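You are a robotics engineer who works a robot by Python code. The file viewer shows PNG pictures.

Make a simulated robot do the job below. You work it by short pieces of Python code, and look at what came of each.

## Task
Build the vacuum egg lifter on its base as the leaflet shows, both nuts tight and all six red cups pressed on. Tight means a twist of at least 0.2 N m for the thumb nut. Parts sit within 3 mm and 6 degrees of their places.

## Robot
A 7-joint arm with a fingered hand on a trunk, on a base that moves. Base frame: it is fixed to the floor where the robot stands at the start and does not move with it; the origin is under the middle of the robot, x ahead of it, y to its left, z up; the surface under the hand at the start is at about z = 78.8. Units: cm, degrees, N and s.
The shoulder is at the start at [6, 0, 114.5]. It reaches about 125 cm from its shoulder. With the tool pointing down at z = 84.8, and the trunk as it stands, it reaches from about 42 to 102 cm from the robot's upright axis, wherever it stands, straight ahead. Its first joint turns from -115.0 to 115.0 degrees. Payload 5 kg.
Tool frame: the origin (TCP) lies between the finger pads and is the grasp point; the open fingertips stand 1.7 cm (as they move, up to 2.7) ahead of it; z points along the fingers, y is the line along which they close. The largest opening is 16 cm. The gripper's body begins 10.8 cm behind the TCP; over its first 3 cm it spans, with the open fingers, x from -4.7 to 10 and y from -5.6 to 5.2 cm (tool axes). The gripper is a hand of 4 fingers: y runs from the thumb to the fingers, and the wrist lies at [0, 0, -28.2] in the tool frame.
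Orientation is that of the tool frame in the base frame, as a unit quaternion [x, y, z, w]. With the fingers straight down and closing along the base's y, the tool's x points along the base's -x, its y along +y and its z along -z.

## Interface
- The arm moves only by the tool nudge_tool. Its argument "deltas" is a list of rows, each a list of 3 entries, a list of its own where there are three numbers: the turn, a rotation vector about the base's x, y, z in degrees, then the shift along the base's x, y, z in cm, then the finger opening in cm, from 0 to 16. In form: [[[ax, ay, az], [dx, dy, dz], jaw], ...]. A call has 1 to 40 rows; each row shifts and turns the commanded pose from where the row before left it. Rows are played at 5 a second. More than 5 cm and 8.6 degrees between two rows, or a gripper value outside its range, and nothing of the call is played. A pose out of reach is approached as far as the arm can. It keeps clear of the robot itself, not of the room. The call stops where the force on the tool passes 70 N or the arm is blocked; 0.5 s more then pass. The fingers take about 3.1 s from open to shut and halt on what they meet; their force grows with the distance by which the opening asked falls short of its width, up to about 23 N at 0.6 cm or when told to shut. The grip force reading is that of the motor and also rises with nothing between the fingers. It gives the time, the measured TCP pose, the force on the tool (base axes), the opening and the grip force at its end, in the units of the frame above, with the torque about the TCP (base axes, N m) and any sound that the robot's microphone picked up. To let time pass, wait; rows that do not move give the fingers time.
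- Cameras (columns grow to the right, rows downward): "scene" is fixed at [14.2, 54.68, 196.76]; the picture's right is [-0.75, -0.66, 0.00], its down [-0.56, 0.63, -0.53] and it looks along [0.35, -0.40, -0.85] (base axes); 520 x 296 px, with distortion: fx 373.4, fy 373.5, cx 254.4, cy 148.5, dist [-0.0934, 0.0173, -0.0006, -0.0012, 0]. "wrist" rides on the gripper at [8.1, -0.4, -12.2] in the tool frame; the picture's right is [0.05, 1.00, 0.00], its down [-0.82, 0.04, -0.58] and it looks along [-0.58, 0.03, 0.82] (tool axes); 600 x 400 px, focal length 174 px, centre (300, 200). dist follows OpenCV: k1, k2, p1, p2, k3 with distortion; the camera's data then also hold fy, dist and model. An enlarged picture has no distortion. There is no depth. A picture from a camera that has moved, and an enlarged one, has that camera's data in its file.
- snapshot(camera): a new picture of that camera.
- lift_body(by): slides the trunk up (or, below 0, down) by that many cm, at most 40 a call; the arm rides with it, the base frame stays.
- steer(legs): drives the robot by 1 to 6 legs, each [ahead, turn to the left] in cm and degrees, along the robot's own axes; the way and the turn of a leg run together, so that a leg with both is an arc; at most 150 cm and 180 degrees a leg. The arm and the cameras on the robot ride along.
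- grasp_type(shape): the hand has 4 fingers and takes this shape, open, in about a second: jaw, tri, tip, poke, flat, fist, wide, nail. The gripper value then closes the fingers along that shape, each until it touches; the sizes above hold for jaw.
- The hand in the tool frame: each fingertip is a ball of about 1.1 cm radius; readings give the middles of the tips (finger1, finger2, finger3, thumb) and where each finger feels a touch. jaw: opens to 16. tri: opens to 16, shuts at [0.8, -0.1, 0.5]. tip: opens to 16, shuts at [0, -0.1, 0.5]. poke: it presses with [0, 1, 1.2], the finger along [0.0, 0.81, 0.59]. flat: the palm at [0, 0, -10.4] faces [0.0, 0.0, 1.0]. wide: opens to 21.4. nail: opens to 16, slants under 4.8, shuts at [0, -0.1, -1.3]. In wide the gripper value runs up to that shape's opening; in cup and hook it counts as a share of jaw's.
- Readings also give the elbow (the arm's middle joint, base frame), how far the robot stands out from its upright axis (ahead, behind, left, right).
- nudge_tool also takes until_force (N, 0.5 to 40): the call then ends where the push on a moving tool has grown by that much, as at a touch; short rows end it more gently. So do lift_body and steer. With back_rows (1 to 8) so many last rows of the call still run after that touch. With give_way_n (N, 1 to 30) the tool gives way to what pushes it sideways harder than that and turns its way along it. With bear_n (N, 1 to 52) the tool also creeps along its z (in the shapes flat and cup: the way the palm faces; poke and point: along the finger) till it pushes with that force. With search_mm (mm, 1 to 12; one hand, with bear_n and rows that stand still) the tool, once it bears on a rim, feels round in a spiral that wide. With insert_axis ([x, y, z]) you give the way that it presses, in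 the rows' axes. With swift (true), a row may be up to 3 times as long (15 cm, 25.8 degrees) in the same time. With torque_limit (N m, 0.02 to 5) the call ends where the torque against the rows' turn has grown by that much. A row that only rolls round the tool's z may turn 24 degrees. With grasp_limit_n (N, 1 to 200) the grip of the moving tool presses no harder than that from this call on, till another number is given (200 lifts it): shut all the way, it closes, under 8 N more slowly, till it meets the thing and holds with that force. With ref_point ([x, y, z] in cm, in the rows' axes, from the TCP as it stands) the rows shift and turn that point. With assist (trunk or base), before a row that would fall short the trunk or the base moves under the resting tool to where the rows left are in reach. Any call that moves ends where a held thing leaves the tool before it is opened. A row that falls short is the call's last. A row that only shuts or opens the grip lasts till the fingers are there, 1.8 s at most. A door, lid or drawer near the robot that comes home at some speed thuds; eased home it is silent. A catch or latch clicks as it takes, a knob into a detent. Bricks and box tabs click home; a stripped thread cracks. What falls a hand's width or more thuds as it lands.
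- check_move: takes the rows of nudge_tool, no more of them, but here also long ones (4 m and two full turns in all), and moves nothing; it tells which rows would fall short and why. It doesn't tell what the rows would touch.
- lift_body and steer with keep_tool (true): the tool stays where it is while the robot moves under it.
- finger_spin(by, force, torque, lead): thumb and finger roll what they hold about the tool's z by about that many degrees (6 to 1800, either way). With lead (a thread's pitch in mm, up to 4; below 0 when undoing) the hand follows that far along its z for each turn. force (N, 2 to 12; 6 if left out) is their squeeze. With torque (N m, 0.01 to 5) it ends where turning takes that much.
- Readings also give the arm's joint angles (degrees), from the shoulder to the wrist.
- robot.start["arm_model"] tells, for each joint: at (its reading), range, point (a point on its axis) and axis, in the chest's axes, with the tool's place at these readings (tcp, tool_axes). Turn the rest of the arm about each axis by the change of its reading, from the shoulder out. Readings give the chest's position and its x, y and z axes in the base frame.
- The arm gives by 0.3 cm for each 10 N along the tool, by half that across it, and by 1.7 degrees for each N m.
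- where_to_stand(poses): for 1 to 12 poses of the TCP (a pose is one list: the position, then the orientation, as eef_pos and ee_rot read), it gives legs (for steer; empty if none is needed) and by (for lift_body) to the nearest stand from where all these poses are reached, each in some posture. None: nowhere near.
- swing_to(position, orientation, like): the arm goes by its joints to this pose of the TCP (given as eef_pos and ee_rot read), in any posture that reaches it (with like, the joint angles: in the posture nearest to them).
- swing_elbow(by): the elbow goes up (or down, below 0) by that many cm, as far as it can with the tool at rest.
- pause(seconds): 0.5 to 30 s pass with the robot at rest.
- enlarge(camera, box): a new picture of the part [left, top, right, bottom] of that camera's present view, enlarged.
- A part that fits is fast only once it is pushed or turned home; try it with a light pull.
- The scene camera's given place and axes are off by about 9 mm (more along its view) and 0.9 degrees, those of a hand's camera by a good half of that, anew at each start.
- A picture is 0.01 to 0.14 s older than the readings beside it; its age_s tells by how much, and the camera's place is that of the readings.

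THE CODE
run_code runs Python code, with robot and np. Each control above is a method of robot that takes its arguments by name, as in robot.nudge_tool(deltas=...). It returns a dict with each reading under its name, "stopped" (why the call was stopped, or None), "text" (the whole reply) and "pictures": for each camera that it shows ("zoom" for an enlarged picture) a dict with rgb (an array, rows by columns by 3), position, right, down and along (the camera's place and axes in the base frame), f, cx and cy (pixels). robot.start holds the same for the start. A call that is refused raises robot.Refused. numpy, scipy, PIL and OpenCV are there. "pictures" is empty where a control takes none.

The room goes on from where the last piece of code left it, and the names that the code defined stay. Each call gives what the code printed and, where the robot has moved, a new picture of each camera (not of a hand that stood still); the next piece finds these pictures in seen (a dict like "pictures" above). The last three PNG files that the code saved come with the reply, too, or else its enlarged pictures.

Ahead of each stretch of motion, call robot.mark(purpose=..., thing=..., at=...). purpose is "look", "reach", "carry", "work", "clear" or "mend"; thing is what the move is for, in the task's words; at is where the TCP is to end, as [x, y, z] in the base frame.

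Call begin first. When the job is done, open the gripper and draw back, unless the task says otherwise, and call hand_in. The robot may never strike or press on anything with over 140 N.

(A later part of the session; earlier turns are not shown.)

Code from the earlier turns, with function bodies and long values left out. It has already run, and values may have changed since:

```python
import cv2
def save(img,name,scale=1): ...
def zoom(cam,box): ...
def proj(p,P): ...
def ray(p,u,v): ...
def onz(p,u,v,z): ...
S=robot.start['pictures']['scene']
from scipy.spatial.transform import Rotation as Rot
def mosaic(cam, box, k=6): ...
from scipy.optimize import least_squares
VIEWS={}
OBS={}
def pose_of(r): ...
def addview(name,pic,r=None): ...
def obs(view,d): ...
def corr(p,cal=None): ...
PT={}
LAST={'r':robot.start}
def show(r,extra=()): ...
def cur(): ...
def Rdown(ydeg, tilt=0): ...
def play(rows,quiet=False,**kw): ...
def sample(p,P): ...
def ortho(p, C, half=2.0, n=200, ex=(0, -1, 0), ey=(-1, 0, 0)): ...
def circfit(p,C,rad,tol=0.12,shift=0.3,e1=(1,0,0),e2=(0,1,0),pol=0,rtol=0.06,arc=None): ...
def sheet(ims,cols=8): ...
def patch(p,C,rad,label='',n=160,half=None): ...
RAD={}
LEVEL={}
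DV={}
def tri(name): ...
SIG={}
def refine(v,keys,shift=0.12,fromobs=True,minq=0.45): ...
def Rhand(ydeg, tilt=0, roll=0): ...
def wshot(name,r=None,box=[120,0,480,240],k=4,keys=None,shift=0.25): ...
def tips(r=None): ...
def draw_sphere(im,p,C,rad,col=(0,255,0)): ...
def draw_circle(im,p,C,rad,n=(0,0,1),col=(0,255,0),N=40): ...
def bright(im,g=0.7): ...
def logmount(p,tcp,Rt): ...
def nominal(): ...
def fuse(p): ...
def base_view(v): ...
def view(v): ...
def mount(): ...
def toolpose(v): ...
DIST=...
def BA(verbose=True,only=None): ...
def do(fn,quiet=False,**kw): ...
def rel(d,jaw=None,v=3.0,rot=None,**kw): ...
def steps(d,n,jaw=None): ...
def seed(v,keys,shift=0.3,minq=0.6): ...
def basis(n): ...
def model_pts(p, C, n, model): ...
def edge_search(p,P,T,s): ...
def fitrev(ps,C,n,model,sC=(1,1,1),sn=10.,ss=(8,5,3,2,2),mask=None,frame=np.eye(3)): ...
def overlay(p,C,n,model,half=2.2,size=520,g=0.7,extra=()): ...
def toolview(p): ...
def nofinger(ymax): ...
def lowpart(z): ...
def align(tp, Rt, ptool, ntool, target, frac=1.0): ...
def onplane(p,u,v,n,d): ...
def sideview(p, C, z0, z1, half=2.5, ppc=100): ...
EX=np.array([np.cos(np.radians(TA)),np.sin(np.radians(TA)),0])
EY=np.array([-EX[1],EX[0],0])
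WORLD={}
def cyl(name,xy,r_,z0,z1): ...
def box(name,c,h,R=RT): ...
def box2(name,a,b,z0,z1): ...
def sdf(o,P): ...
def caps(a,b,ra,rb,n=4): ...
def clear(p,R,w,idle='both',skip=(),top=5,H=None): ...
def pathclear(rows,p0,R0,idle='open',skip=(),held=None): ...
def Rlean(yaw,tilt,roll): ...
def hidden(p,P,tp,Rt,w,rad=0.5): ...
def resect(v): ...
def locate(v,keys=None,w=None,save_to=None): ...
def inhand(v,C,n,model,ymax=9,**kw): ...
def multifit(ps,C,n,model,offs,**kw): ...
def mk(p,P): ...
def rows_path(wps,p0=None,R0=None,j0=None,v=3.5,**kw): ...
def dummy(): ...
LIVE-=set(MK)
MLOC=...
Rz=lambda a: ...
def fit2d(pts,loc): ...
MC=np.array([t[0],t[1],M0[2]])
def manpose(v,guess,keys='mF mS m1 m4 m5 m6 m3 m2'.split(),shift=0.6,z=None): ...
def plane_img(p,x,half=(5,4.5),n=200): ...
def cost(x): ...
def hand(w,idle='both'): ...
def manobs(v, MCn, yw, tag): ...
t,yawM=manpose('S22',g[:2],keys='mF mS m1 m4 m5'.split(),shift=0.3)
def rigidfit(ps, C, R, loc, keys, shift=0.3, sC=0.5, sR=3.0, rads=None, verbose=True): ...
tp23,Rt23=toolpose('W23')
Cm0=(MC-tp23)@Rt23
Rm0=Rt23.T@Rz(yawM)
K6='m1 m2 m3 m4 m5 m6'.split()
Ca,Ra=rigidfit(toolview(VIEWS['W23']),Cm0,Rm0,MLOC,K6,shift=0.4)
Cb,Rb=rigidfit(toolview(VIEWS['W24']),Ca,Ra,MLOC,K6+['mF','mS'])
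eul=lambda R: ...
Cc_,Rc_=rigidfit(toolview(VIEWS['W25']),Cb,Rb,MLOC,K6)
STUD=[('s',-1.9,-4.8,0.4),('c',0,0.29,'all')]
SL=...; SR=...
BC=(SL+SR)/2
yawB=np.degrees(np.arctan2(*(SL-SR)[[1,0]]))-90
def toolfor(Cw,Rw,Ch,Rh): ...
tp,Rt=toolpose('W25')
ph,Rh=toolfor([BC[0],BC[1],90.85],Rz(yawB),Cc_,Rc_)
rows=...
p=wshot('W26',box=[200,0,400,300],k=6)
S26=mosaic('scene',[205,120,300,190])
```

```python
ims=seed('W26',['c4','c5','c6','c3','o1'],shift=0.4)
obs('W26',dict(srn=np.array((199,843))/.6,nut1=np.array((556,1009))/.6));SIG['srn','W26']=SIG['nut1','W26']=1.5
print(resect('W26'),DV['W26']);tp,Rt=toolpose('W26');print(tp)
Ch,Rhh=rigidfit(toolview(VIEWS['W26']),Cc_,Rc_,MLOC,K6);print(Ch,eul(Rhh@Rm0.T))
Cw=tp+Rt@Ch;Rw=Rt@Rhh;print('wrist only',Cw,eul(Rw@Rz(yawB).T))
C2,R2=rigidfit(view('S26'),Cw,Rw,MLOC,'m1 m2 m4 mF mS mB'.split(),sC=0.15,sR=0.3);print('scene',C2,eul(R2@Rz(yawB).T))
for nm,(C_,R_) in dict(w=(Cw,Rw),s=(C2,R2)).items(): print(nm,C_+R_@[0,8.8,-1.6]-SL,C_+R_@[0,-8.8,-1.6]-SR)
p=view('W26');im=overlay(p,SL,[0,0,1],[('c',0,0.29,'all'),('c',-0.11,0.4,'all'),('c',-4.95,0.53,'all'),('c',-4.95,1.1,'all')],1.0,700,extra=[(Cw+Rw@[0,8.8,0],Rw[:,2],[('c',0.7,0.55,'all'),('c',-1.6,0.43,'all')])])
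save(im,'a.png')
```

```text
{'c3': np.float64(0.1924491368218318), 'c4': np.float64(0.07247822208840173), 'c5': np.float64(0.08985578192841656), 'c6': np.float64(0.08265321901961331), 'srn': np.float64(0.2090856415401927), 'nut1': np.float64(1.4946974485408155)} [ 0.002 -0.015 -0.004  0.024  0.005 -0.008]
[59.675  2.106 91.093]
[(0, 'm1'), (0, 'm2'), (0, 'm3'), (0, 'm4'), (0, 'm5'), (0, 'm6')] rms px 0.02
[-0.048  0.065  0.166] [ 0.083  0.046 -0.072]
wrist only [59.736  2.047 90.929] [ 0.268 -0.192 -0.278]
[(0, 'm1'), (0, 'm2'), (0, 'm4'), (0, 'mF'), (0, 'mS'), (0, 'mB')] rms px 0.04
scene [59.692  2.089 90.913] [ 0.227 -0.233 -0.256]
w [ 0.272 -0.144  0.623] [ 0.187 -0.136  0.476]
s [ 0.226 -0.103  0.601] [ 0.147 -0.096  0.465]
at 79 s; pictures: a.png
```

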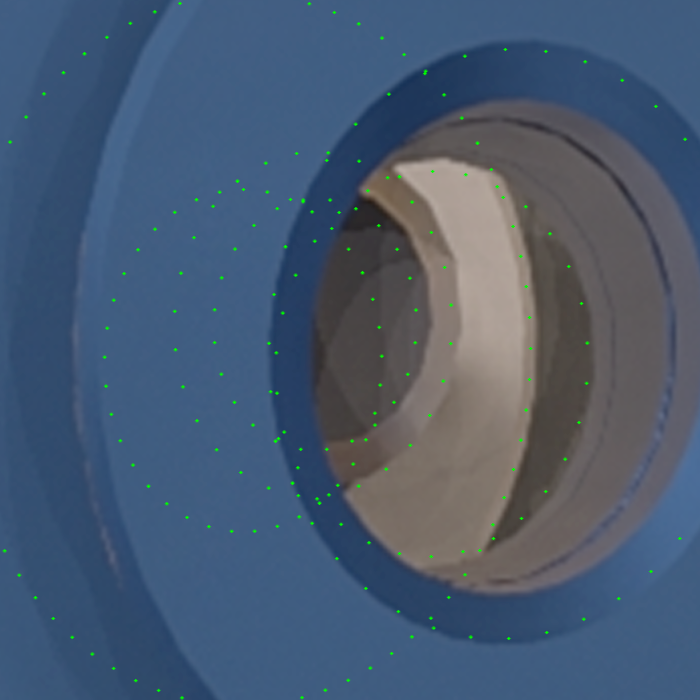

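```python
rows=[[[-0.25,0.21,0.27],[-0.2,0.115,-0.1],4.5],[[0,0,0],[0,0,-0.15],4.5]]+steps([0,0,-1.0],5)+steps([0,0,-3.6],8)+steps([0,0,-1.0],5)
r=play(rows,until_force=7)
p=wshot('W27',box=[230,0,400,290],k=4)
save(bright(p['rgb']),'a.png',0.8)
```

```text
t: 83.2 | eef_pos: [59.36, 2.29, 85.84] | ee_rot: [0.765, 0.644, 0.007, 0.014] | wrist_force: [0.0, -0.8, -3.7] | torque: [0.01, -0.01, 0.02] | width: 5.57 | gripper_force: 21.0 | fingertips: [[3.04, 3.91, 0.56], [-0.03, 3.8, 0.64], [-3.02, 3.83, 0.62], [0.06, -3.86, 0.32]] | touch: [[3.02, 2.98, 0.61], [0.01, 2.97, 0.51], [-2.99, 3.03, 0.63], [0.01, -2.96, 0.38]] | joint angles: [33.5, 41.9, 44.3, 124.3, 123.3, -35.0, -117.4] | stopped in row 20: the force on the tool changed by as much as was asked; the commanded pose now lies on the row's line, as far along as the tool got
at 83 s; pictures: scene, wrist, a.png
```

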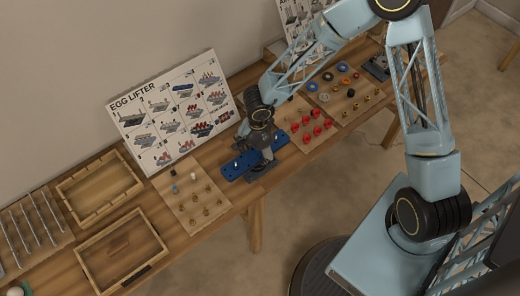

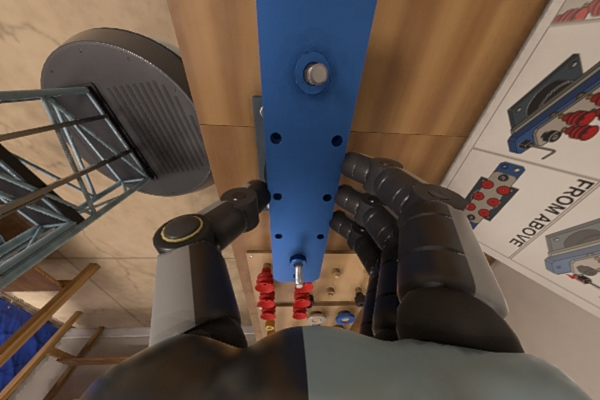

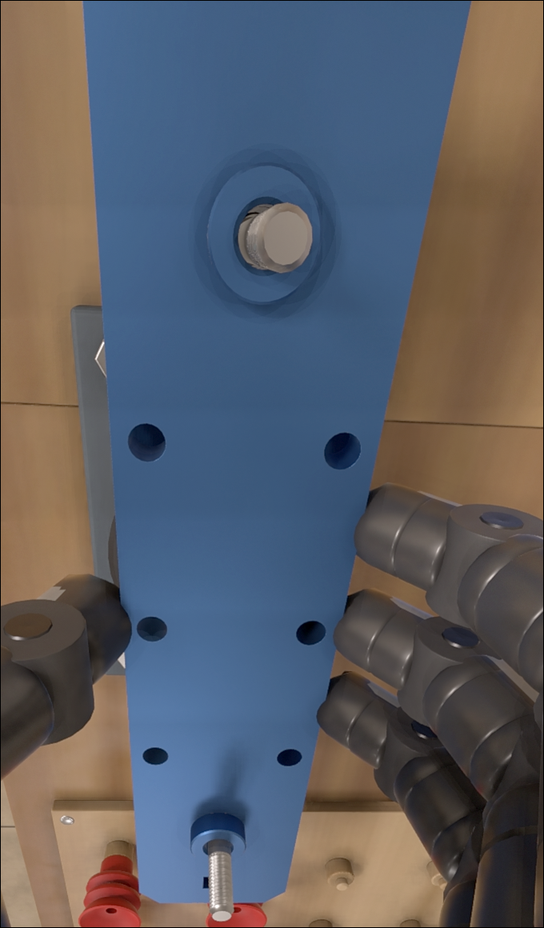

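```python
r=play(steps([0,0,-0.15],2)+steps([0,0,0],2))
robot.mark(purpose='clear',thing='blue manifold',at=[59.4,2.3,92])
r=play([[[0,0,0],[0,0,0],7.2]])
r=play(rel([0.3,1.5,7.5],9.0,v=3))
p=wshot('W28',box=[200,0,400,300],k=6)
S28=mosaic('scene',[140,120,300,240]);addview('S28',S28)
save(bright(p['rgb']),'a.png',0.6);save(bright(S28['rgb']),'b.png',1.3)
```

```text
t: 84.0 | eef_pos: [59.35, 2.3, 85.83] | ee_rot: [0.765, 0.644, 0.007, 0.014] | wrist_force: [0.9, -2.0, -2.8] | mean force: [1.26, -1.9, -3.33] | torque: [-0.03, -0.01, -0.06] | width: 5.57 | gripper_force: 20.5 | fingertips: [[3.04, 3.91, 0.56], [-0.03, 3.8, 0.64], [-3.02, 3.83, 0.62], [0.06, -3.86, 0.32]] | touch: [[2.93, 3.08, 0.61], [0.01, 2.97, 0.65], [-2.99, 2.98, 0.64], [-0.02, -2.99, 0.41]] | joint angles: [33.5, 41.9, 44.2, 124.3, 123.3, -35.0, -117.2]
t: 85.4 | eef_pos: [59.37, 2.37, 85.61] | ee_rot: [0.765, 0.644, 0.008, 0.015] | wrist_force: [-0.2, 0.4, 0.6] | mean force: [0.6, -0.86, 0.26] | torque: [0.03, 0.01, 0.02] | width: 7.17 | gripper_force: 0.0 | fingertips: [[3.04, 4.67, 0.62], [0.0, 4.57, 0.57], [-2.95, 4.68, 0.56], [-0.04, -4.86, 0.42]] | joint angles: [33.4, 42.0, 44.1, 124.3, 123.1, -34.9, -117.2]
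t: 86.9 | eef_pos: [59.68, 3.85, 93.05] | ee_rot: [0.765, 0.644, 0.008, 0.015] | wrist_force: [0.4, -1.3, 0.2] | torque: [-0.01, 0.01, -0.01] | width: 8.88 | gripper_force: 0.1 | fingertips: [[2.97, 5.48, 0.61], [-0.04, 5.5, 0.64], [-3.05, 5.44, 0.64], [-0.1, -5.7, 0.34]] | joint angles: [38.1, 36.7, 52.8, 123.2, 132.1, -41.4, -122.9]
at 87 s; pictures: scene, wrist, a.png, b.png
```

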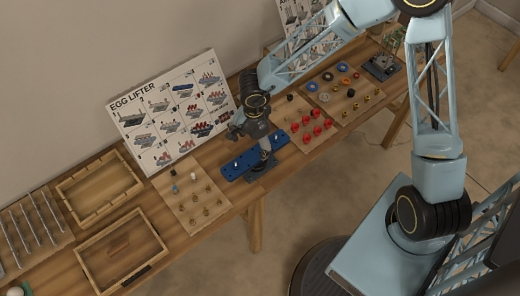

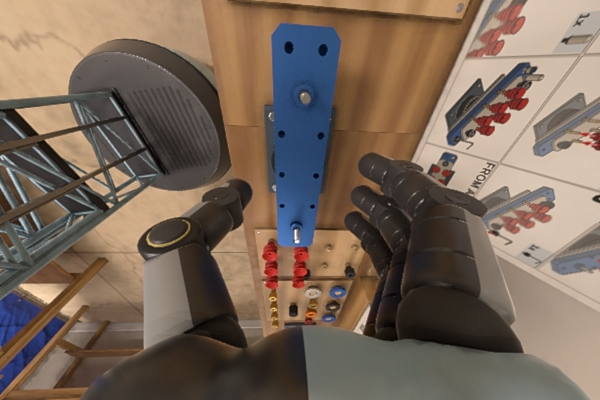

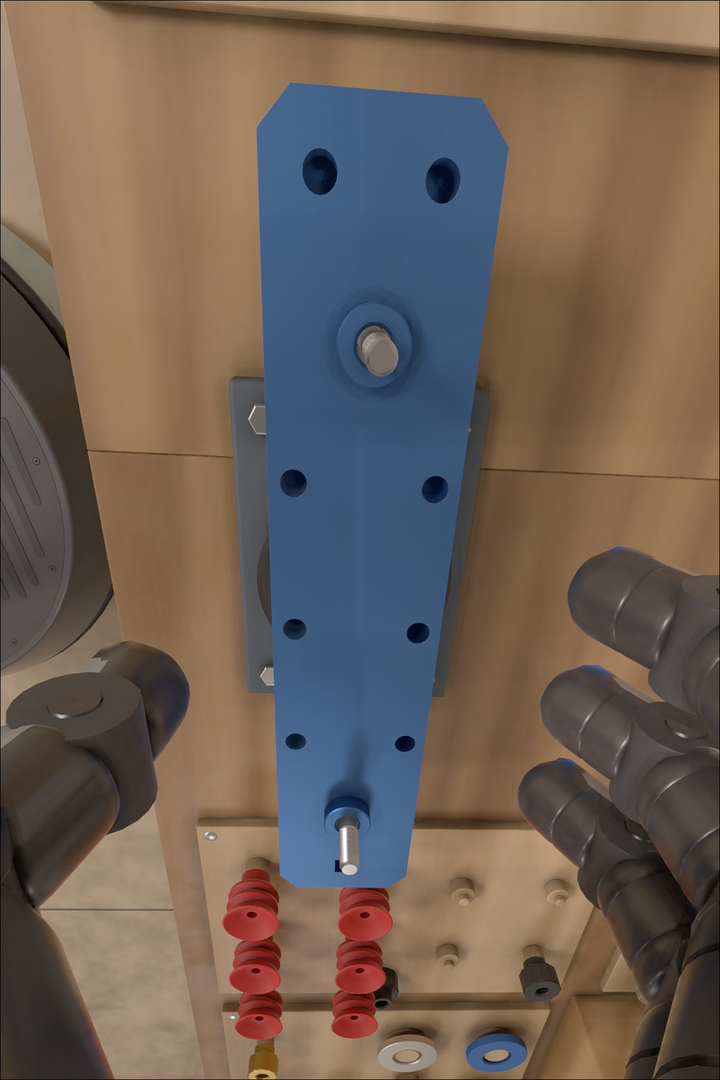

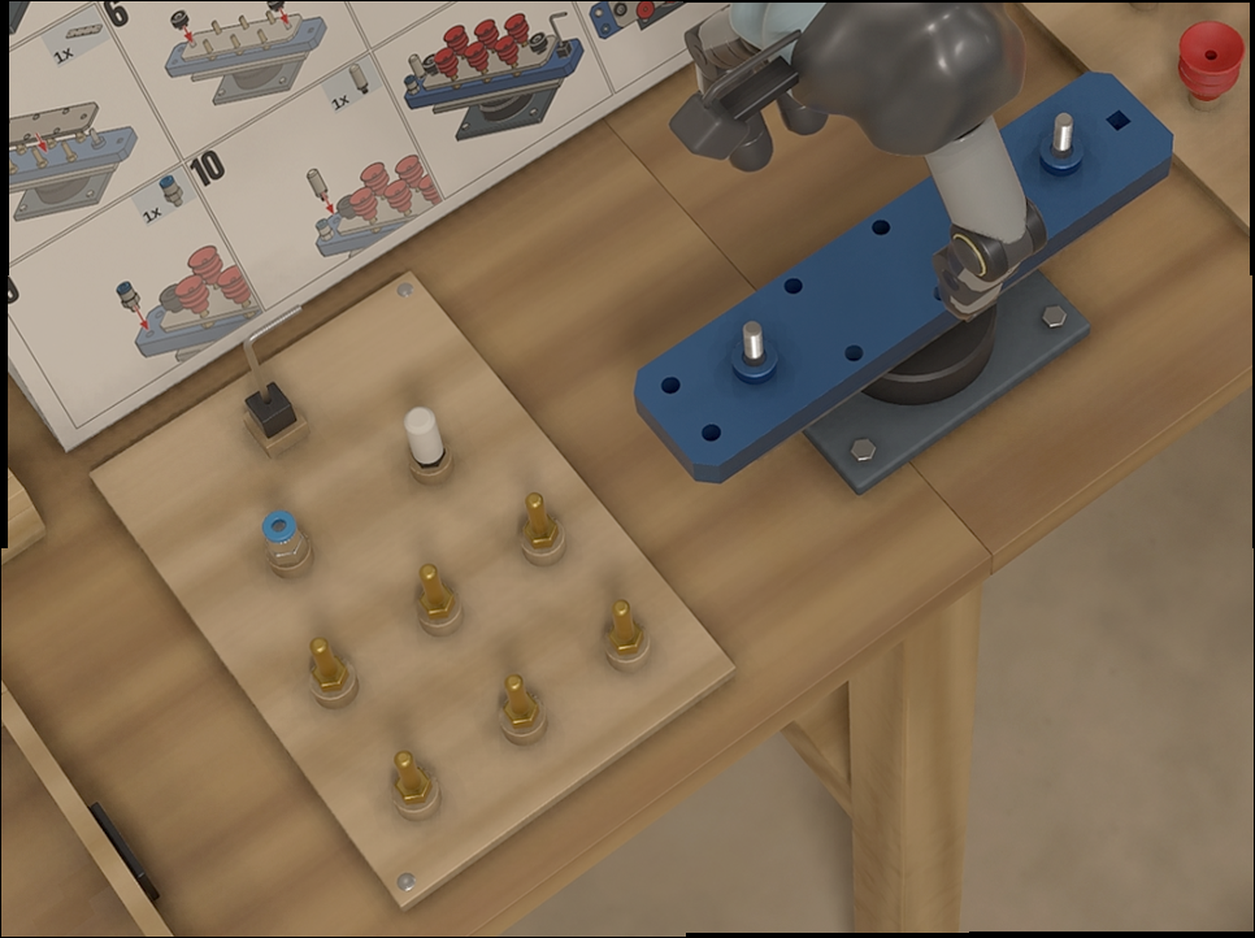

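```python
ims=seed('W28',['c1','c2','c3','c4','c5','c6','o1'],shift=0.4)
obs('W28',dict(srn=np.array((210,836))/.6,studL=np.array((380,355))/.6,studR=np.array((349,869))/.6));SIG['srn','W28']=1.5;SIG['studL','W28']=SIG['studR','W28']=1.5
print(resect('W28'),DV['W28'])
Cw,Rw=rigidfit([view('W28'),view('S28')],[BC[0],BC[1],85.5],Rz(yawB),MLOC,[K6+['mF','mS'],'m1 m2 m4 mF mS'.split()],shift=0.3)
print(Cw,eul(Rw@Rz(yawB).T))
MC=Cw.copy();yawM=yawB+eul(Rw@Rz(yawB).T)[2]
HK=manobs(None,MC,yawM,'_s')
for k in HK: LEVEL[k]='seated'
a=seed('W28',HK,shift=0.08)+seed('S28',[k+'_s' for k in 'm1 m2 m4 mF mS'.split()],shift=0.08)
DIST+= [('m1_s','m3_s',10.),('m4_s','m6_s',10.),('m1_s','m4_s',4.4)]
for k in list(OBS):
    if k.endswith(('_b','_c')): 
        for v in OBS[k]: pass
        OBS.pop(k)
BA(only=HK+['studL','studR','t1','t2','t3','t4','t5','t6'])
STEM=[('s',-0.25,-2.5,0.38),('c',-0.15,0.38,'back')]
ims=[];TS={}
for k in 't1 t2 t3 t4 t5 t6'.split():
    vs=['S0','W0']+(['W8'] if k in('t1','t4','t2','t5') else [])
    C,n,q=fitrev([view(v) for v in vs],[PT[k][0],PT[k][1],83.75],[0,0,1],STEM,sn=0.5,ss=(4,3,2,2));print(k,C,n,round(q,2));TS[k]=C
    if k in('t1','t5'): ims+=[overlay(view(v),C,n,STEM,2.2,400) for v in vs]
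save(sheet(ims,3),'a.png')
```

```text
{'c1': np.float64(0.14067563934334423), 'c2': np.float64(0.046389715349569156), 'c3': np.float64(0.08980097048983142), 'c4': np.float64(0.23940540857612086), 'c5': np.float64(0.24315850121320667), 'c6': np.float64(0.2954124098273981), 'srn': np.float64(1.247679222602183), 'studL': np.float64(0.24360669230417148), 'studR': np.float64(3.4435056272229896), 'o1': np.float64(0.3842313014794135)} [ 0.006 -0.053 -0.013 -0.037 -0.004  0.035]
[(0, 'm1'), (0, 'm2'), (0, 'm3'), (0, 'm4'), (0, 'm5'), (0, 'm6'), (0, 'mF'), (0, 'mS'), (1, 'm1'), (1, 'm2'), (1, 'm4'), (1, 'mF'), (1, 'mS')] rms px 0.44
[59.481  2.198 85.559] [-0.122  0.019 -0.042]
{'scene': array([-0.133, -0.579,  1.431,  0.497,  0.212, -0.05 ]), 'wrist': array([-0.21 , -0.16 , -0.484,  0.442,  0.051,  0.263])} mount [  8.482  -0.64  -12.536] sd [0.03  0.035 0.047]
{'bolt': 79.352, 'boss': 80.566, 'cup': 82.593, 'g': 82.025, 'man': 79.865, 'plate': 80.668, 'stem': 83.548, 'stud': 88.726, 'tray': 78.851, 'seated': 85.524}
{'W16': array([-0.039,  0.011, -0.084,  0.023,  0.013, -0.039]), 'W17': array([ 0.002,  0.029,  0.006, -0.017,  0.003,  0.001]), 'W26': array([ 0.001, -0.009, -0.   ,  0.028,  0.006, -0.01 ]), 'W28': array([ 0.001, -0.08 , -0.007, -0.07 , -0.013, -0.003])}
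studL [61.028 10.865 88.726] S0:1.7 W0:1.3 W7:0.5 W16:0.4 W28:1.8
studR [57.978 -6.467 88.725] S0:0.5 W6:1.3 W14:0.4 W16:3.9 W28:2.3
t1 [64.447 21.366 83.545] S0:0.8 W0:1.0
t2 [65.371 26.791 83.547] S0:0.6 W0:0.6
t3 [66.358 32.247 83.547] S0:0.7 W0:0.9
t4 [58.03  22.507 83.549] S0:0.5 W0:0.4
t5 [59.    27.939 83.548] S0:0.3 W0:0.2
t6 [59.965 33.383 83.551] S0:0.9 W0:0.7
m1_s [62.512  6.731 85.523] W28:0.0 S28:0.3
m2_s [61.637  1.808 85.524] W28:0.1 S28:0.3
m3_s [60.759 -3.119 85.525] W28:0.1
m4_s [58.178  7.503 85.523] W28:0.0 S28:0.3
m5_s [57.302  2.577 85.524] W28:0.0
m6_s [56.424 -2.346 85.525] W28:0.2
mF_s [60.148 14.572 85.523] W28:0.1 S28:0.3
mS_s [63.104 14.045 85.523] W28:0.1 S28:0.3
large: [('studR', 'W16', 3.9), ('mA', 'W16', 1.6)]
t1 [64.483 21.394 83.747] [0.004 0.002 1.   ] 0.66
t2 [65.451 26.8   83.744] [0.004 0.011 1.   ] 0.47
t3 [66.449 32.21  83.796] [0.004 0.01  1.   ] 0.72
t4 [58.08  22.546 83.742] [-0.006  0.008  1.   ] 0.64
t5 [59.034 27.949 83.717] [-0.008 -0.003  1.   ] 0.43
t6 [60.051 33.346 83.779] [-0.005 -0.016  1.   ] 0.68
at 87 s; pictures: a.png
```

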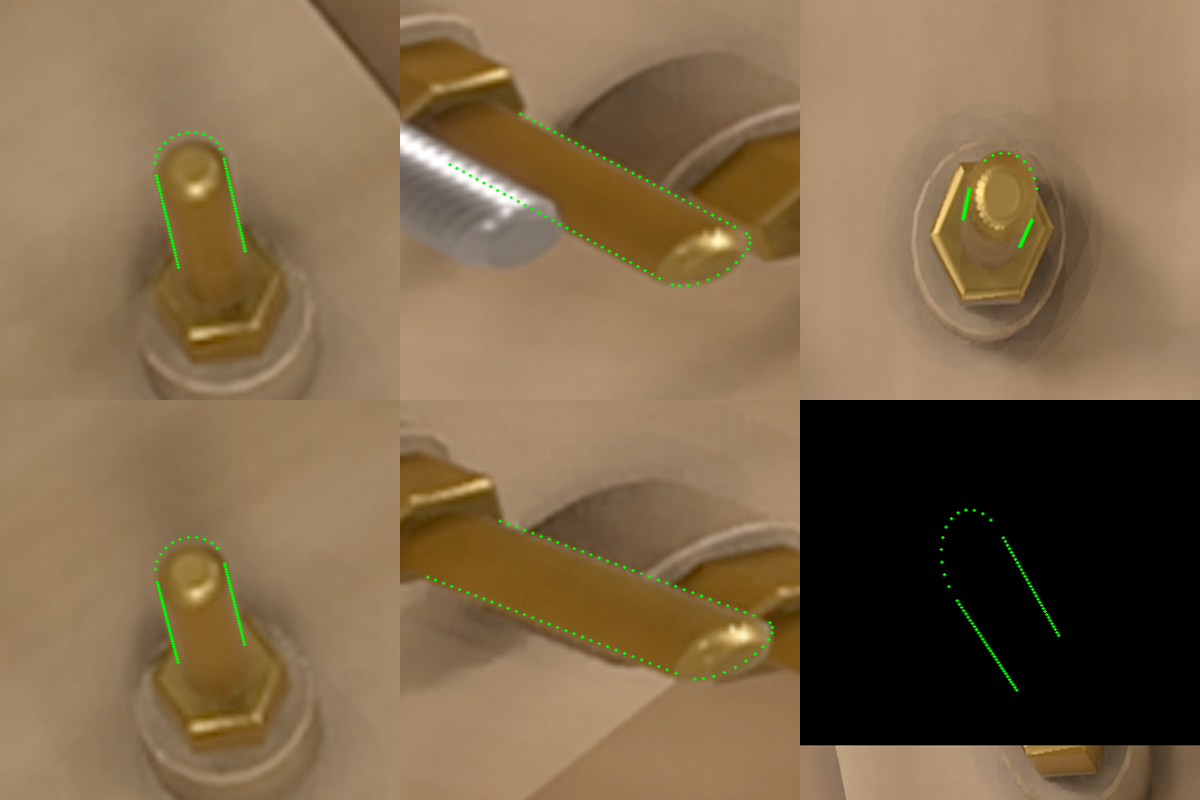

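```python
MC=np.mean([PT[k+'_s'] for k in K6],0);t,yawM,e=fit2d({k:PT[k+'_s'] for k in K6+['mF','mS']},MLOC);print(MC,yawM,e)
box('man',[MC[0],MC[1],MC[2]-0.8],[3.0,13.9,0.8],Rz(yawM));cyl('bossA',SL,1.1,85,86.22);cyl('bossB',SR,1.1,85,86.22)
LIVE|=set(HK)
for k in TS: TS[k]=np.array([(2*TS[k][0]+PT[k][0])/3,(2*TS[k][1]+PT[k][1])/3,83.68]);cyl(k,TS[k],.38,80,83.7)
lev=onz(view('S0'),206,664,81.5);print('lever',lev,onz(view('S0'),190,614,86.4),onz(view('S0'),229,594,86.4))
cyl('lever',lev,1.2,78.8,81.6);box('leverarm',lev+[0,0,3]-EY*1.5,[.2,1.7,2.2])
box2('crate',onz(view('S0'),0,880,83),onz(view('S0'),152,1100,83)+EY*25-EX*5,78.3,83.5)
box2('crate2',(80,37.5),(95,60),78.3,83)
def yawscan(P,w,yaws,skip=(),tilt=0,roll=0,c=(0,-0.15,0.45),idle='both'):
    out=[]
    for yw in yaws:
        R=Rhand(yw,tilt,roll);cl=clear(np.array(P)-R@np.array(c),R,w,idle,skip=skip,top=1)
        out.append(f"{yw}:{cl[0][0] if cl else 3}")
    return ' '.join(out)
Y=list(range(-230,-79,10))
for k in TS: print(k,yawscan(TS[k]-[0,0,1.3],2.0,Y,skip=[k,k+'s']))
for k in K6: cyl('st_'+k,PT[k+'_s'],.38,85.5,89.0)
for k in K6: print(k,yawscan(PT[k+'_s']+[0,0,2.2],1.8,Y,skip=['st_'+k,'man']))
for k in K6: WORLD.pop('st_'+k)
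```

```text
[59.469  2.192 85.524] -10.096293614053453 [0.    0.002 0.005 0.002 0.003 0.004 0.006 0.005]
lever [77.848 25.163 81.5  ] [78.319 24.795 86.4  ] [77.639 22.394 86.4  ]
t1 -230:0.06 -220:0.16 -210:-0.31 -200:0.68 -190:1.33 -180:1.46 -170:1.13 -160:0.16 -150:-0.86 -140:-1.74 -130:-1.79 -120:-1.79 -110:-1.61 -100:-1.79 -90:-1.79 -80:-1.79
t2 -230:1.45 -220:0.15 -210:-0.27 -200:0.73 -190:1.33 -180:0.67 -170:-0.3 -160:0.19 -150:1.51 -140:-0.32 -130:-1.61 -120:-1.61 -110:-1.61 -100:-1.61 -90:-1.61 -80:-1.29
t3 -230:0.23 -220:1.59 -210:1.6 -200:1.45 -190:1.32 -180:0.64 -170:-0.33 -160:0.18 -150:-0.01 -140:-0.29 -130:-0.33 -120:-0.56 -110:-0.34 -100:0.39 -90:-0.4 -80:-1.48
t4 -230:2.03 -220:2.16 -210:2.12 -200:2.01 -190:1.94 -180:2.01 -170:2.13 -160:2.16 -150:2.16 -140:1.92 -130:1.52 -120:0.85 -110:-0.71 -100:-1.79 -90:-1.79 -80:-1.79
t5 -230:2.16 -220:2.16 -210:2.12 -200:2.01 -190:1.93 -180:2.01 -170:2.12 -160:2.16 -150:2.16 -140:1.9 -130:1.5 -120:0.94 -110:-0.27 -100:-1.61 -90:-1.46 -80:-0.64
t6 -230:0.27 -220:2.16 -210:2.11 -200:2.0 -190:1.93 -180:2.0 -170:2.11 -160:2.16 -150:2.16 -140:2.1 -130:0.94 -120:-0.57 -110:-0.32 -100:0.38 -90:-0.41 -80:-0.49
m1 -230:0.35 -220:0.82 -210:0.25 -200:-0.19 -190:-0.36 -180:-0.19 -170:0.26 -160:0.83 -150:0.36 -140:-0.83 -130:0.35 -120:-1.11 -110:-0.82 -100:0.04 -90:-0.17 -80:-1.08
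m2 -230:1.35 -220:0.82 -210:0.25 -200:-0.19 -190:-0.35 -180:-0.19 -170:0.26 -160:0.83 -150:1.36 -140:-0.05 -130:-0.77 -120:0.53 -110:0.22 -100:-0.6 -90:-0.31 -80:0.64
m3 -230:0.39 -220:0.82 -210:0.25 -200:-0.19 -190:-0.35 -180:-0.19 -170:0.26 -160:0.8 -150:0.33 -140:-0.06 -130:-0.19 -120:-0.06 -110:0.33 -100:0.68 -90:0.76 -80:0.93
m4 -230:1.16 -220:0.78 -210:0.45 -200:0.19 -190:0.1 -180:0.2 -170:0.45 -160:0.79 -150:0.49 -140:0.24 -130:0.16 -120:-1.11 -110:-0.14 -100:0.02 -90:-0.81 -80:-1.08
m5 -230:1.17 -220:0.78 -210:0.45 -200:0.19 -190:0.1 -180:0.2 -170:0.45 -160:0.79 -150:1.17 -140:1.58 -130:1.18 -120:0.63 -110:-0.31 -100:-0.61 -90:0.22 -80:0.53
m6 -230:0.48 -220:0.78 -210:0.45 -200:0.19 -190:0.1 -180:0.2 -170:0.46 -160:0.79 -150:1.18 -140:1.58 -130:1.19 -120:0.92 -110:0.76 -100:0.68 -90:0.36 -80:-0.04
at 87 s; pictures: none, as the robot has not moved
```

```python
def turn_wps(p0,yaw0,p1,yaw1,jaw,zarc,roll0=0,roll1=0,n=None):
    # arc over height zarc, turning on the way (also by more than 180 degrees)
    p0=np.array(p0,float);p1=np.array(p1,float);W=[];n=n or max(4,int(abs(yaw1-yaw0)/40)+3)
    for i in range(1,n+1):
        s=i/n;p=p0+(p1-p0)*s
        if i<n: p[2]=max(p[2],zarc)
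        W.append((p,Rhand(yaw0+(yaw1-yaw0)*s,0,roll0+(roll1-roll0)*s),jaw))
    return W
PIN=np.array([0,-0.15,0.45])
robot.mark(purpose='reach',thing='brass stem 1',at=[58.1,22.5,82.85])
r=do('grasp_type',shape='tip',quiet=True);LAST['jaw']=16
tp,Rt=toolpose('W28');YAW=-155
hov=TS['t4']+[0,0,2.2]-Rdown(YAW)@PIN
W=turn_wps(tp,-10,hov+[0,0,3.5],YAW,None,92,roll0=2,n=5)
W=[(a,b,j) for (a,b,_),j in zip(W,np.linspace(13,2.2,5))]+[(hov,None,2.0,1.5)]
rows=rows_path(W,p0=tp,R0=Rt,w=8.2,round_=0.3)
print(len(rows),pathclear(rows,tp,Rt,'open'));t=robot.check_move(deltas=rows)['text'];print(t)
if t.startswith('every'):
    r=play(rows)
    p=wshot('W29',box=[200,60,400,260],k=6);save(bright(p['rgb']),'a.png',0.9)
```

```text
22 [(1.45, ('thumbtip', 't4'), 21), (1.53, ('fingertip', 't4'), 21), (2.52, ('fingertip', 'studL'), 10)]
every row is in reach
fingertips at the last pose, as now bent (base frame): [[48.0, 14.6, 87.5], [49.7, 18.7, 85.7], [45.9, 20.2, 87.2], [65.9, 26.3, 85.8]]
t: 92.7 | eef_pos: [57.78, 22.67, 86.25] | ee_rot: [0.844, -0.537, 0.003, 0.002] | wrist_force: [-1.1, -0.5, 1.2] | torque: [0.01, 0.02, -0.02] | width: 2.02 | gripper_force: 0.1 | fingertips: [[3.0, 12.37, -1.39], [-0.07, 1.96, 0.66], [-3.03, 12.43, -1.52], [-0.1, -2.23, 0.39]] | joint angles: [1.2, 38.6, 30.6, 118.6, 143.0, -32.3, 31.1]
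at 93 s; pictures: scene, wrist, a.png
```

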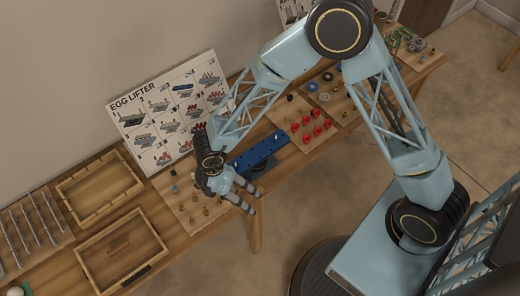

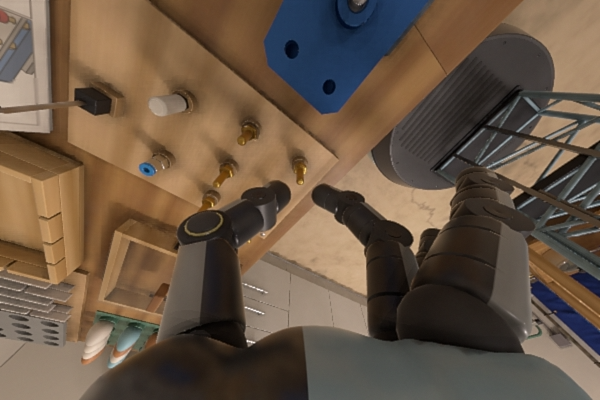

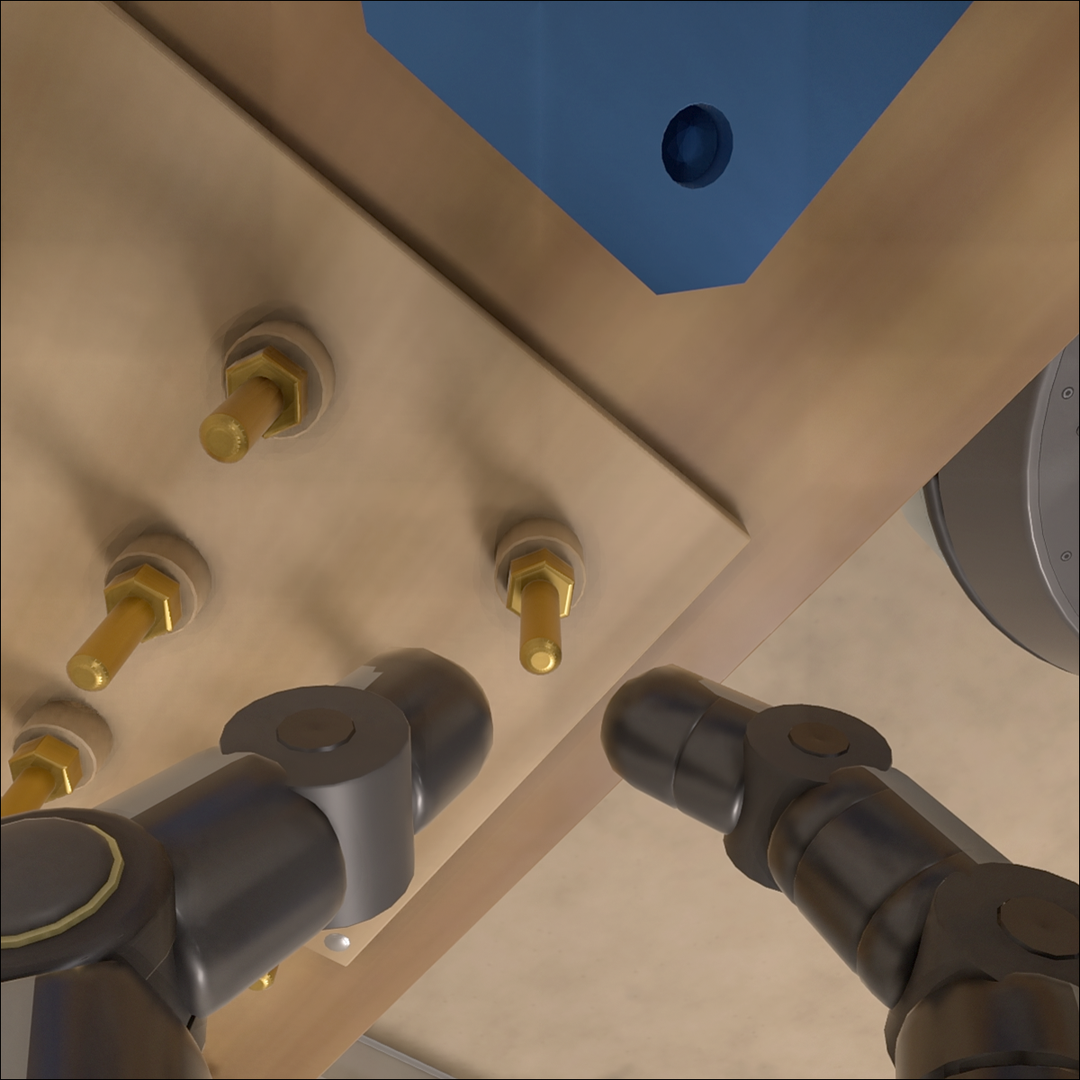

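```python
p=wshot('W29',box=[60,0,400,260],k=6)
tp,Rt=locate('W29',keys=['mF_s','mS_s'])
ox=(200-60)*6;oy=360
obs('W29',dict(sln=np.array((337,942))/.9+[ox,oy]));SIG['sln','W29']=1.5
fitc=onz(view('W29'),*(np.array((147,170))*6-[360,0]),82.4)
BA(only=['mF_s','mS_s','sln'])
tp,Rt=toolpose('W29');print(tp)
STEM=[('s',-0.25,-2.5,0.37),('c',0,0.2,'all'),('c',-0.2,0.37,'back')]
ims=[]
for k in ('t4','t1','t2'):
    C,n,q=fitrev([view(v) for v in ('W29','W0','S28')]+([view('W8')] if k!='t2' else []),TS[k],[0,0,1],STEM,sn=0.3,ss=(4,3,2,2));print(k,C,n,round(q,2),TS[k])
    ims.append(overlay(view('W29'),C,n,STEM,1.8,400));ims.append(overlay(view('W0'),C,n,STEM,1.8,400))
    TS[k]=C
print((TS['t4']-tp)@Rt)
save(sheet(ims,4),'a.png')
```

```text
W29 n 2 rms 0.10 dropped [] DV [-0.027 -0.037 -0.059  0.027 -0.009 -0.01 ] tcp [57.904 22.52  86.289]
{'scene': array([-0.139, -0.555,  1.416,  0.503,  0.215, -0.062]), 'wrist': array([-0.215, -0.167, -0.495,  0.438,  0.049,  0.251])} mount [  8.494  -0.646 -12.541] sd [0.025 0.026 0.047]
{'bolt': 79.348, 'boss': 80.563, 'cup': 82.592, 'g': 82.027, 'man': 79.861, 'plate': 80.667, 'stem': 83.539, 'stud': 88.723, 'tray': 78.846, 'seated': 85.53}
{'W17': array([-0.001,  0.028,  0.012, -0.014,  0.001, -0.   ]), 'W26': array([-0.001, -0.009,  0.001,  0.031,  0.004, -0.008]), 'W28': array([-0.008, -0.078, -0.011, -0.062, -0.008, -0.007]), 'W29': array([-0.012, -0.009, -0.061, -0.025, -0.027, -0.006])}
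sln [57.761 36.223 78.846] S0:0.6 W0:0.3 W29:1.1
mF_s [60.132 14.589 85.528] W28:0.1 S28:0.2 W29:0.1
mS_s [63.089 14.061 85.529] W28:0.0 S28:0.3 W29:0.0
large: [('studR', 'W16', 3.8), ('mA', 'W16', 1.5)]
[57.88  22.545 86.314]
t4 [58.087 22.532 83.689] [0.004 0.005 1.   ] 0.48 [58.064 22.533 83.68 ]
t1 [64.464 21.397 83.714] [-0.006  0.001  1.   ] 0.52 [64.471 21.385 83.68 ]
t2 [65.435 26.807 83.721] [0.003 0.008 1.   ] 0.53 [65.424 26.797 83.68 ]
[ 0.084 -0.179  2.626]
at 93 s; pictures: a.png
```

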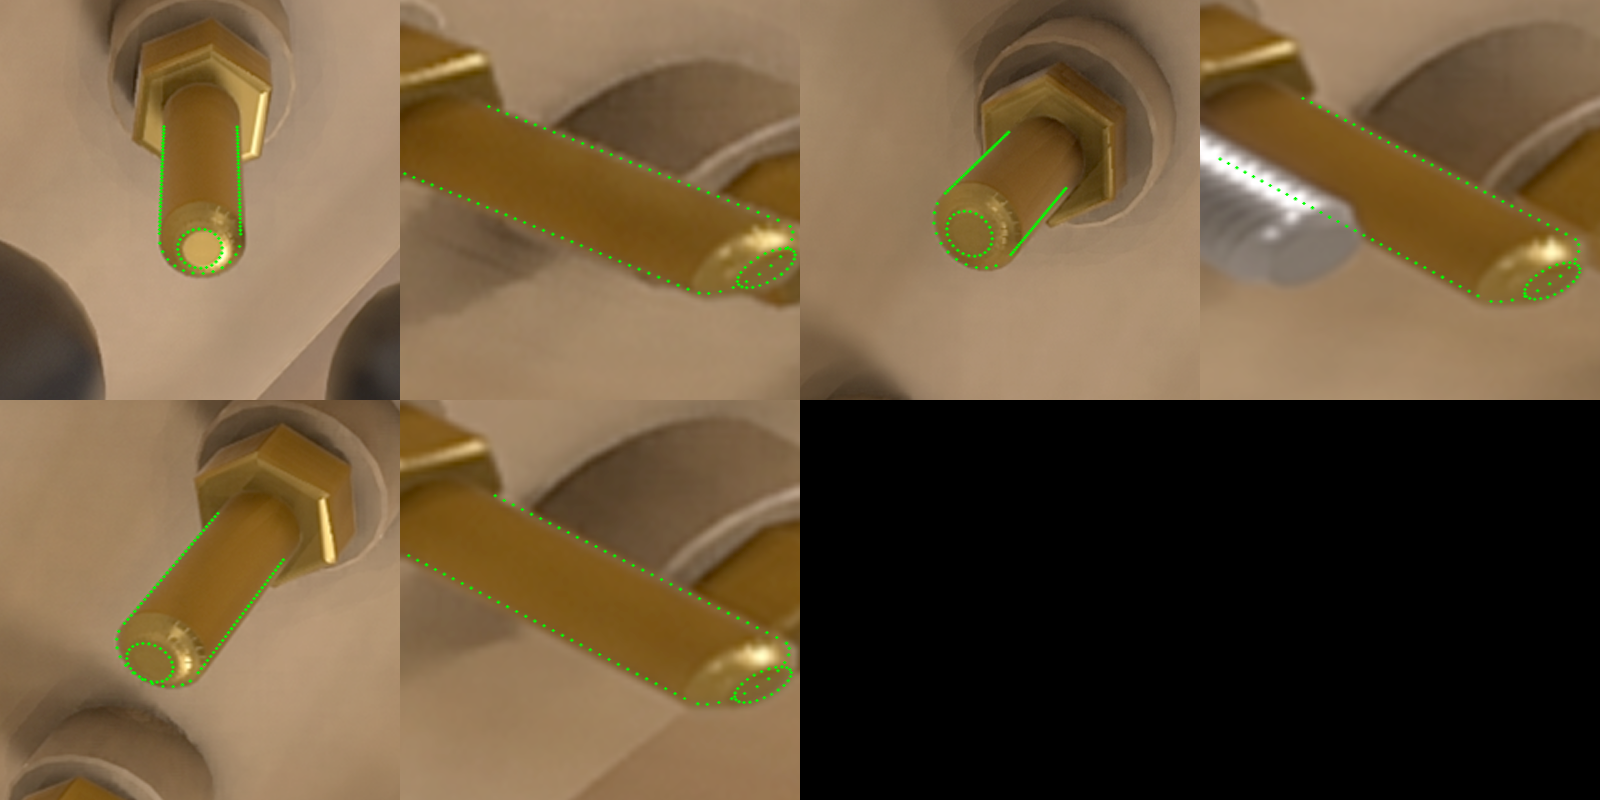

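```python
STEM=[('s',-0.25,-2.7,0.38),('c',0,0.18,'all'),('c',-0.2,0.38,'back'),('c',-2.85,0.38,'front')]
goal=TS['t4']-[0,0,1.35]-Rt@PIN;d=goal-tp;print(d)
r=play([[[0,0,0],[d[0],d[1],-0.6],2.0]]+steps([0,0,d[2]+0.6],5),until_force=4)
p=wshot('W30',box=[250,150,350,216],k=6)
pt=toolview(VIEWS['W30']);C,n,q=fitrev(pt,[0,-0.15,-0.9],[0,0,-1],STEM,sn=0.5,sC=(.2,.2,.05),ss=(6,4,3,2,2));print(C,n,q)
i0=overlay(pt,C,n,STEM,2.2,500)
if not r['stopped'] and abs(C[0])<0.12 and abs(C[1]+0.15)<0.3 and q>0.5:
    r=play([[[0,0,0],[0,0,0],0.0]],grasp_limit_n=15)
    robot.mark(purpose='carry',thing='brass stem 1 to the manifold',at=[60.6,-3.2,88.2])
    r=play(steps([0,0,1.5],3)+steps([0,0,1.5],2))
    p=wshot('W31',box=[250,140,350,206],k=6)
    save(sheet([i0,cv2.resize(bright(p['rgb']),(750,500))]),'a.png')
else: save(i0,'a.png')
```

```text
[ 0.07  -0.074 -3.525]
t: 94.5 | eef_pos: [57.95, 22.51, 82.63] | ee_rot: [0.844, -0.537, 0.002, 0.002] | wrist_force: [0.2, 0.1, 0.2] | torque: [0.02, 0.01, 0.02] | width: 2.01 | gripper_force: 0.1 | fingertips: [[3.0, 12.42, -1.51], [-0.02, 2.06, 0.63], [-3.03, 12.43, -1.52], [-0.03, -2.34, 0.36]] | joint angles: [-1.0, 41.9, 27.6, 118.4, 139.8, -29.1, 33.6]
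[ 0.116 -0.185 -1.143] [ 0.004  0.002 -1.   ] 0.7391304347826086
t: 96.0 | eef_pos: [57.94, 22.52, 82.64] | ee_rot: [0.844, -0.537, 0.003, 0.002] | wrist_force: [0.4, -0.4, -0.4] | mean force: [-0.05, 0.02, 0.24] | torque: [0.01, -0.02, 0.05] | width: 0.48 | gripper_force: 15.1 | fingertips: [[3.1, 11.37, -0.68], [0.02, 1.19, 0.59], [-2.98, 11.65, -0.65], [-0.02, -1.31, 0.44]] | touch: [-, [0.01, 0.35, 0.52], -, [0.0, -0.24, 0.4]] | joint angles: [-1.0, 41.9, 27.6, 118.5, 139.8, -29.0, 33.7]
t: 97.5 | eef_pos: [57.95, 22.61, 85.79] | ee_rot: [0.844, -0.536, 0.003, 0.002] | wrist_force: [0.0, 0.2, 0.2] | torque: [0.01, 0.01, -0.03] | width: 0.48 | gripper_force: 15.2 | fingertips: [[2.97, 9.51, 0.55], [0.02, 1.19, 0.59], [-2.96, 9.47, 0.38], [-0.02, -1.31, 0.44]] | touch: [-, [0.01, 0.52, 0.5], -, [0.07, -0.39, 0.42]] | joint angles: [1.4, 39.2, 30.6, 118.6, 142.0, -32.0, 31.7]
at 98 s; pictures: scene, wrist, a.png
```

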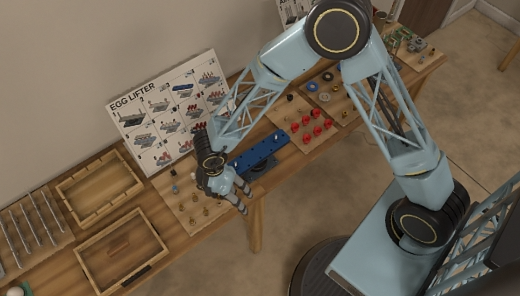

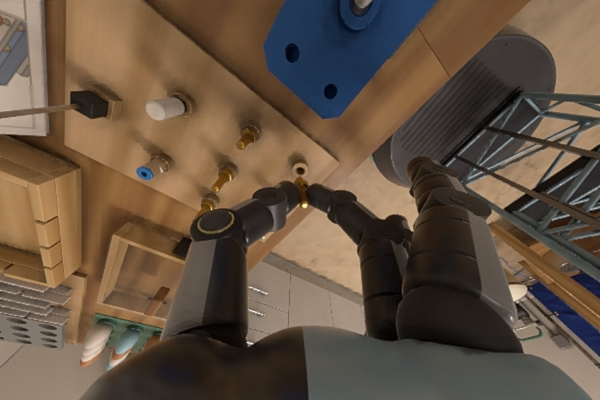

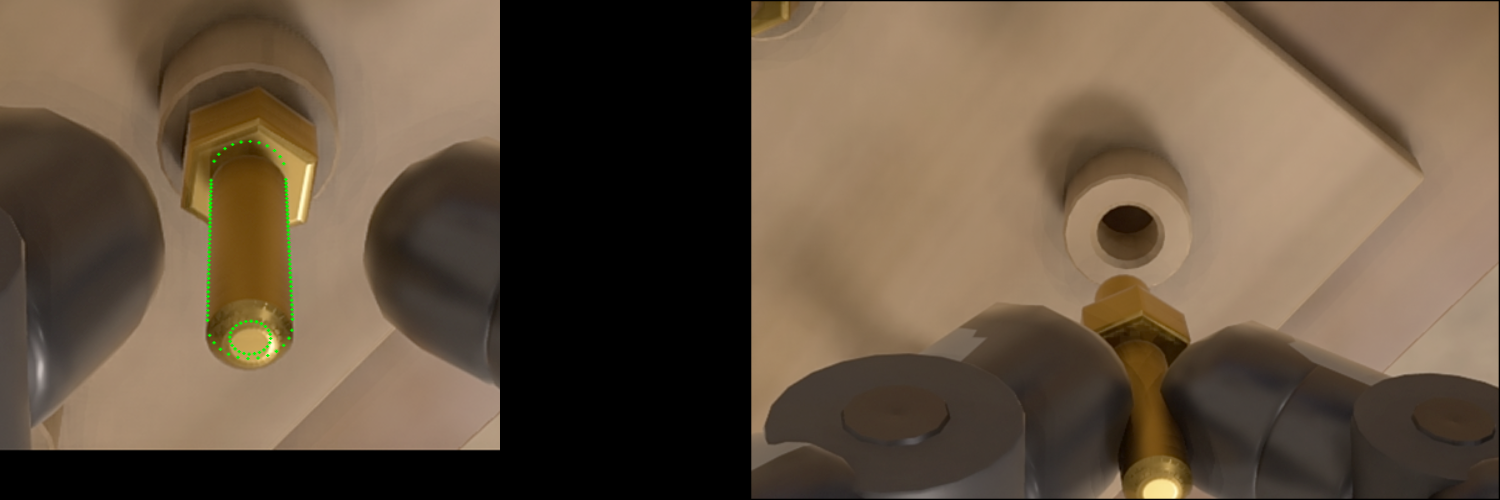

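```python
p=wshot('W31',box=[200,40,400,240],k=6)
tp,Rt=locate('W31',keys=['mF_s','mS_s'])
def sshot(name,P,half=(43,24.5)):
    uv=proj(corr(dict(S,cam='scene')),P)[0]
    M=mosaic('scene',[uv[0]-half[0]*.85,uv[1]-half[1]*.85,uv[0]+half[0]*.85,uv[1]+half[1]*.85]);addview(name,M);return view(name)
def crop(p,P,half=2.5,size=600,g=0.7):
    c=proj(p,P)[0];hp=half*p['f']/((np.array(P)-p['position'])@p['along']);s=size/(2*hp)
    M=np.array([[s,0,size/2-s*(c[0]-.5)-.5],[0,s,size/2-s*(c[1]-.5)-.5]])
    return bright(cv2.warpAffine(p['rgb'],M,(size,size),flags=cv2.INTER_CUBIC),g)
s=sshot('S31',tp)
save(sheet([crop(view('W31'),tp-[0,0,1.0],1.8,750),crop(s,tp-[0,0,1],5,750)]),'a.png')
save(sideview(view('W14'),TS['t4'],78,85,2.5,80),'b.png')
```

```text
W31 n 2 rms 0.05 dropped [] DV [ 0.061 -0.104 -0.035  0.029  0.017  0.013] tcp [58.004 22.365 85.787]
at 98 s; pictures: a.png, b.png
```

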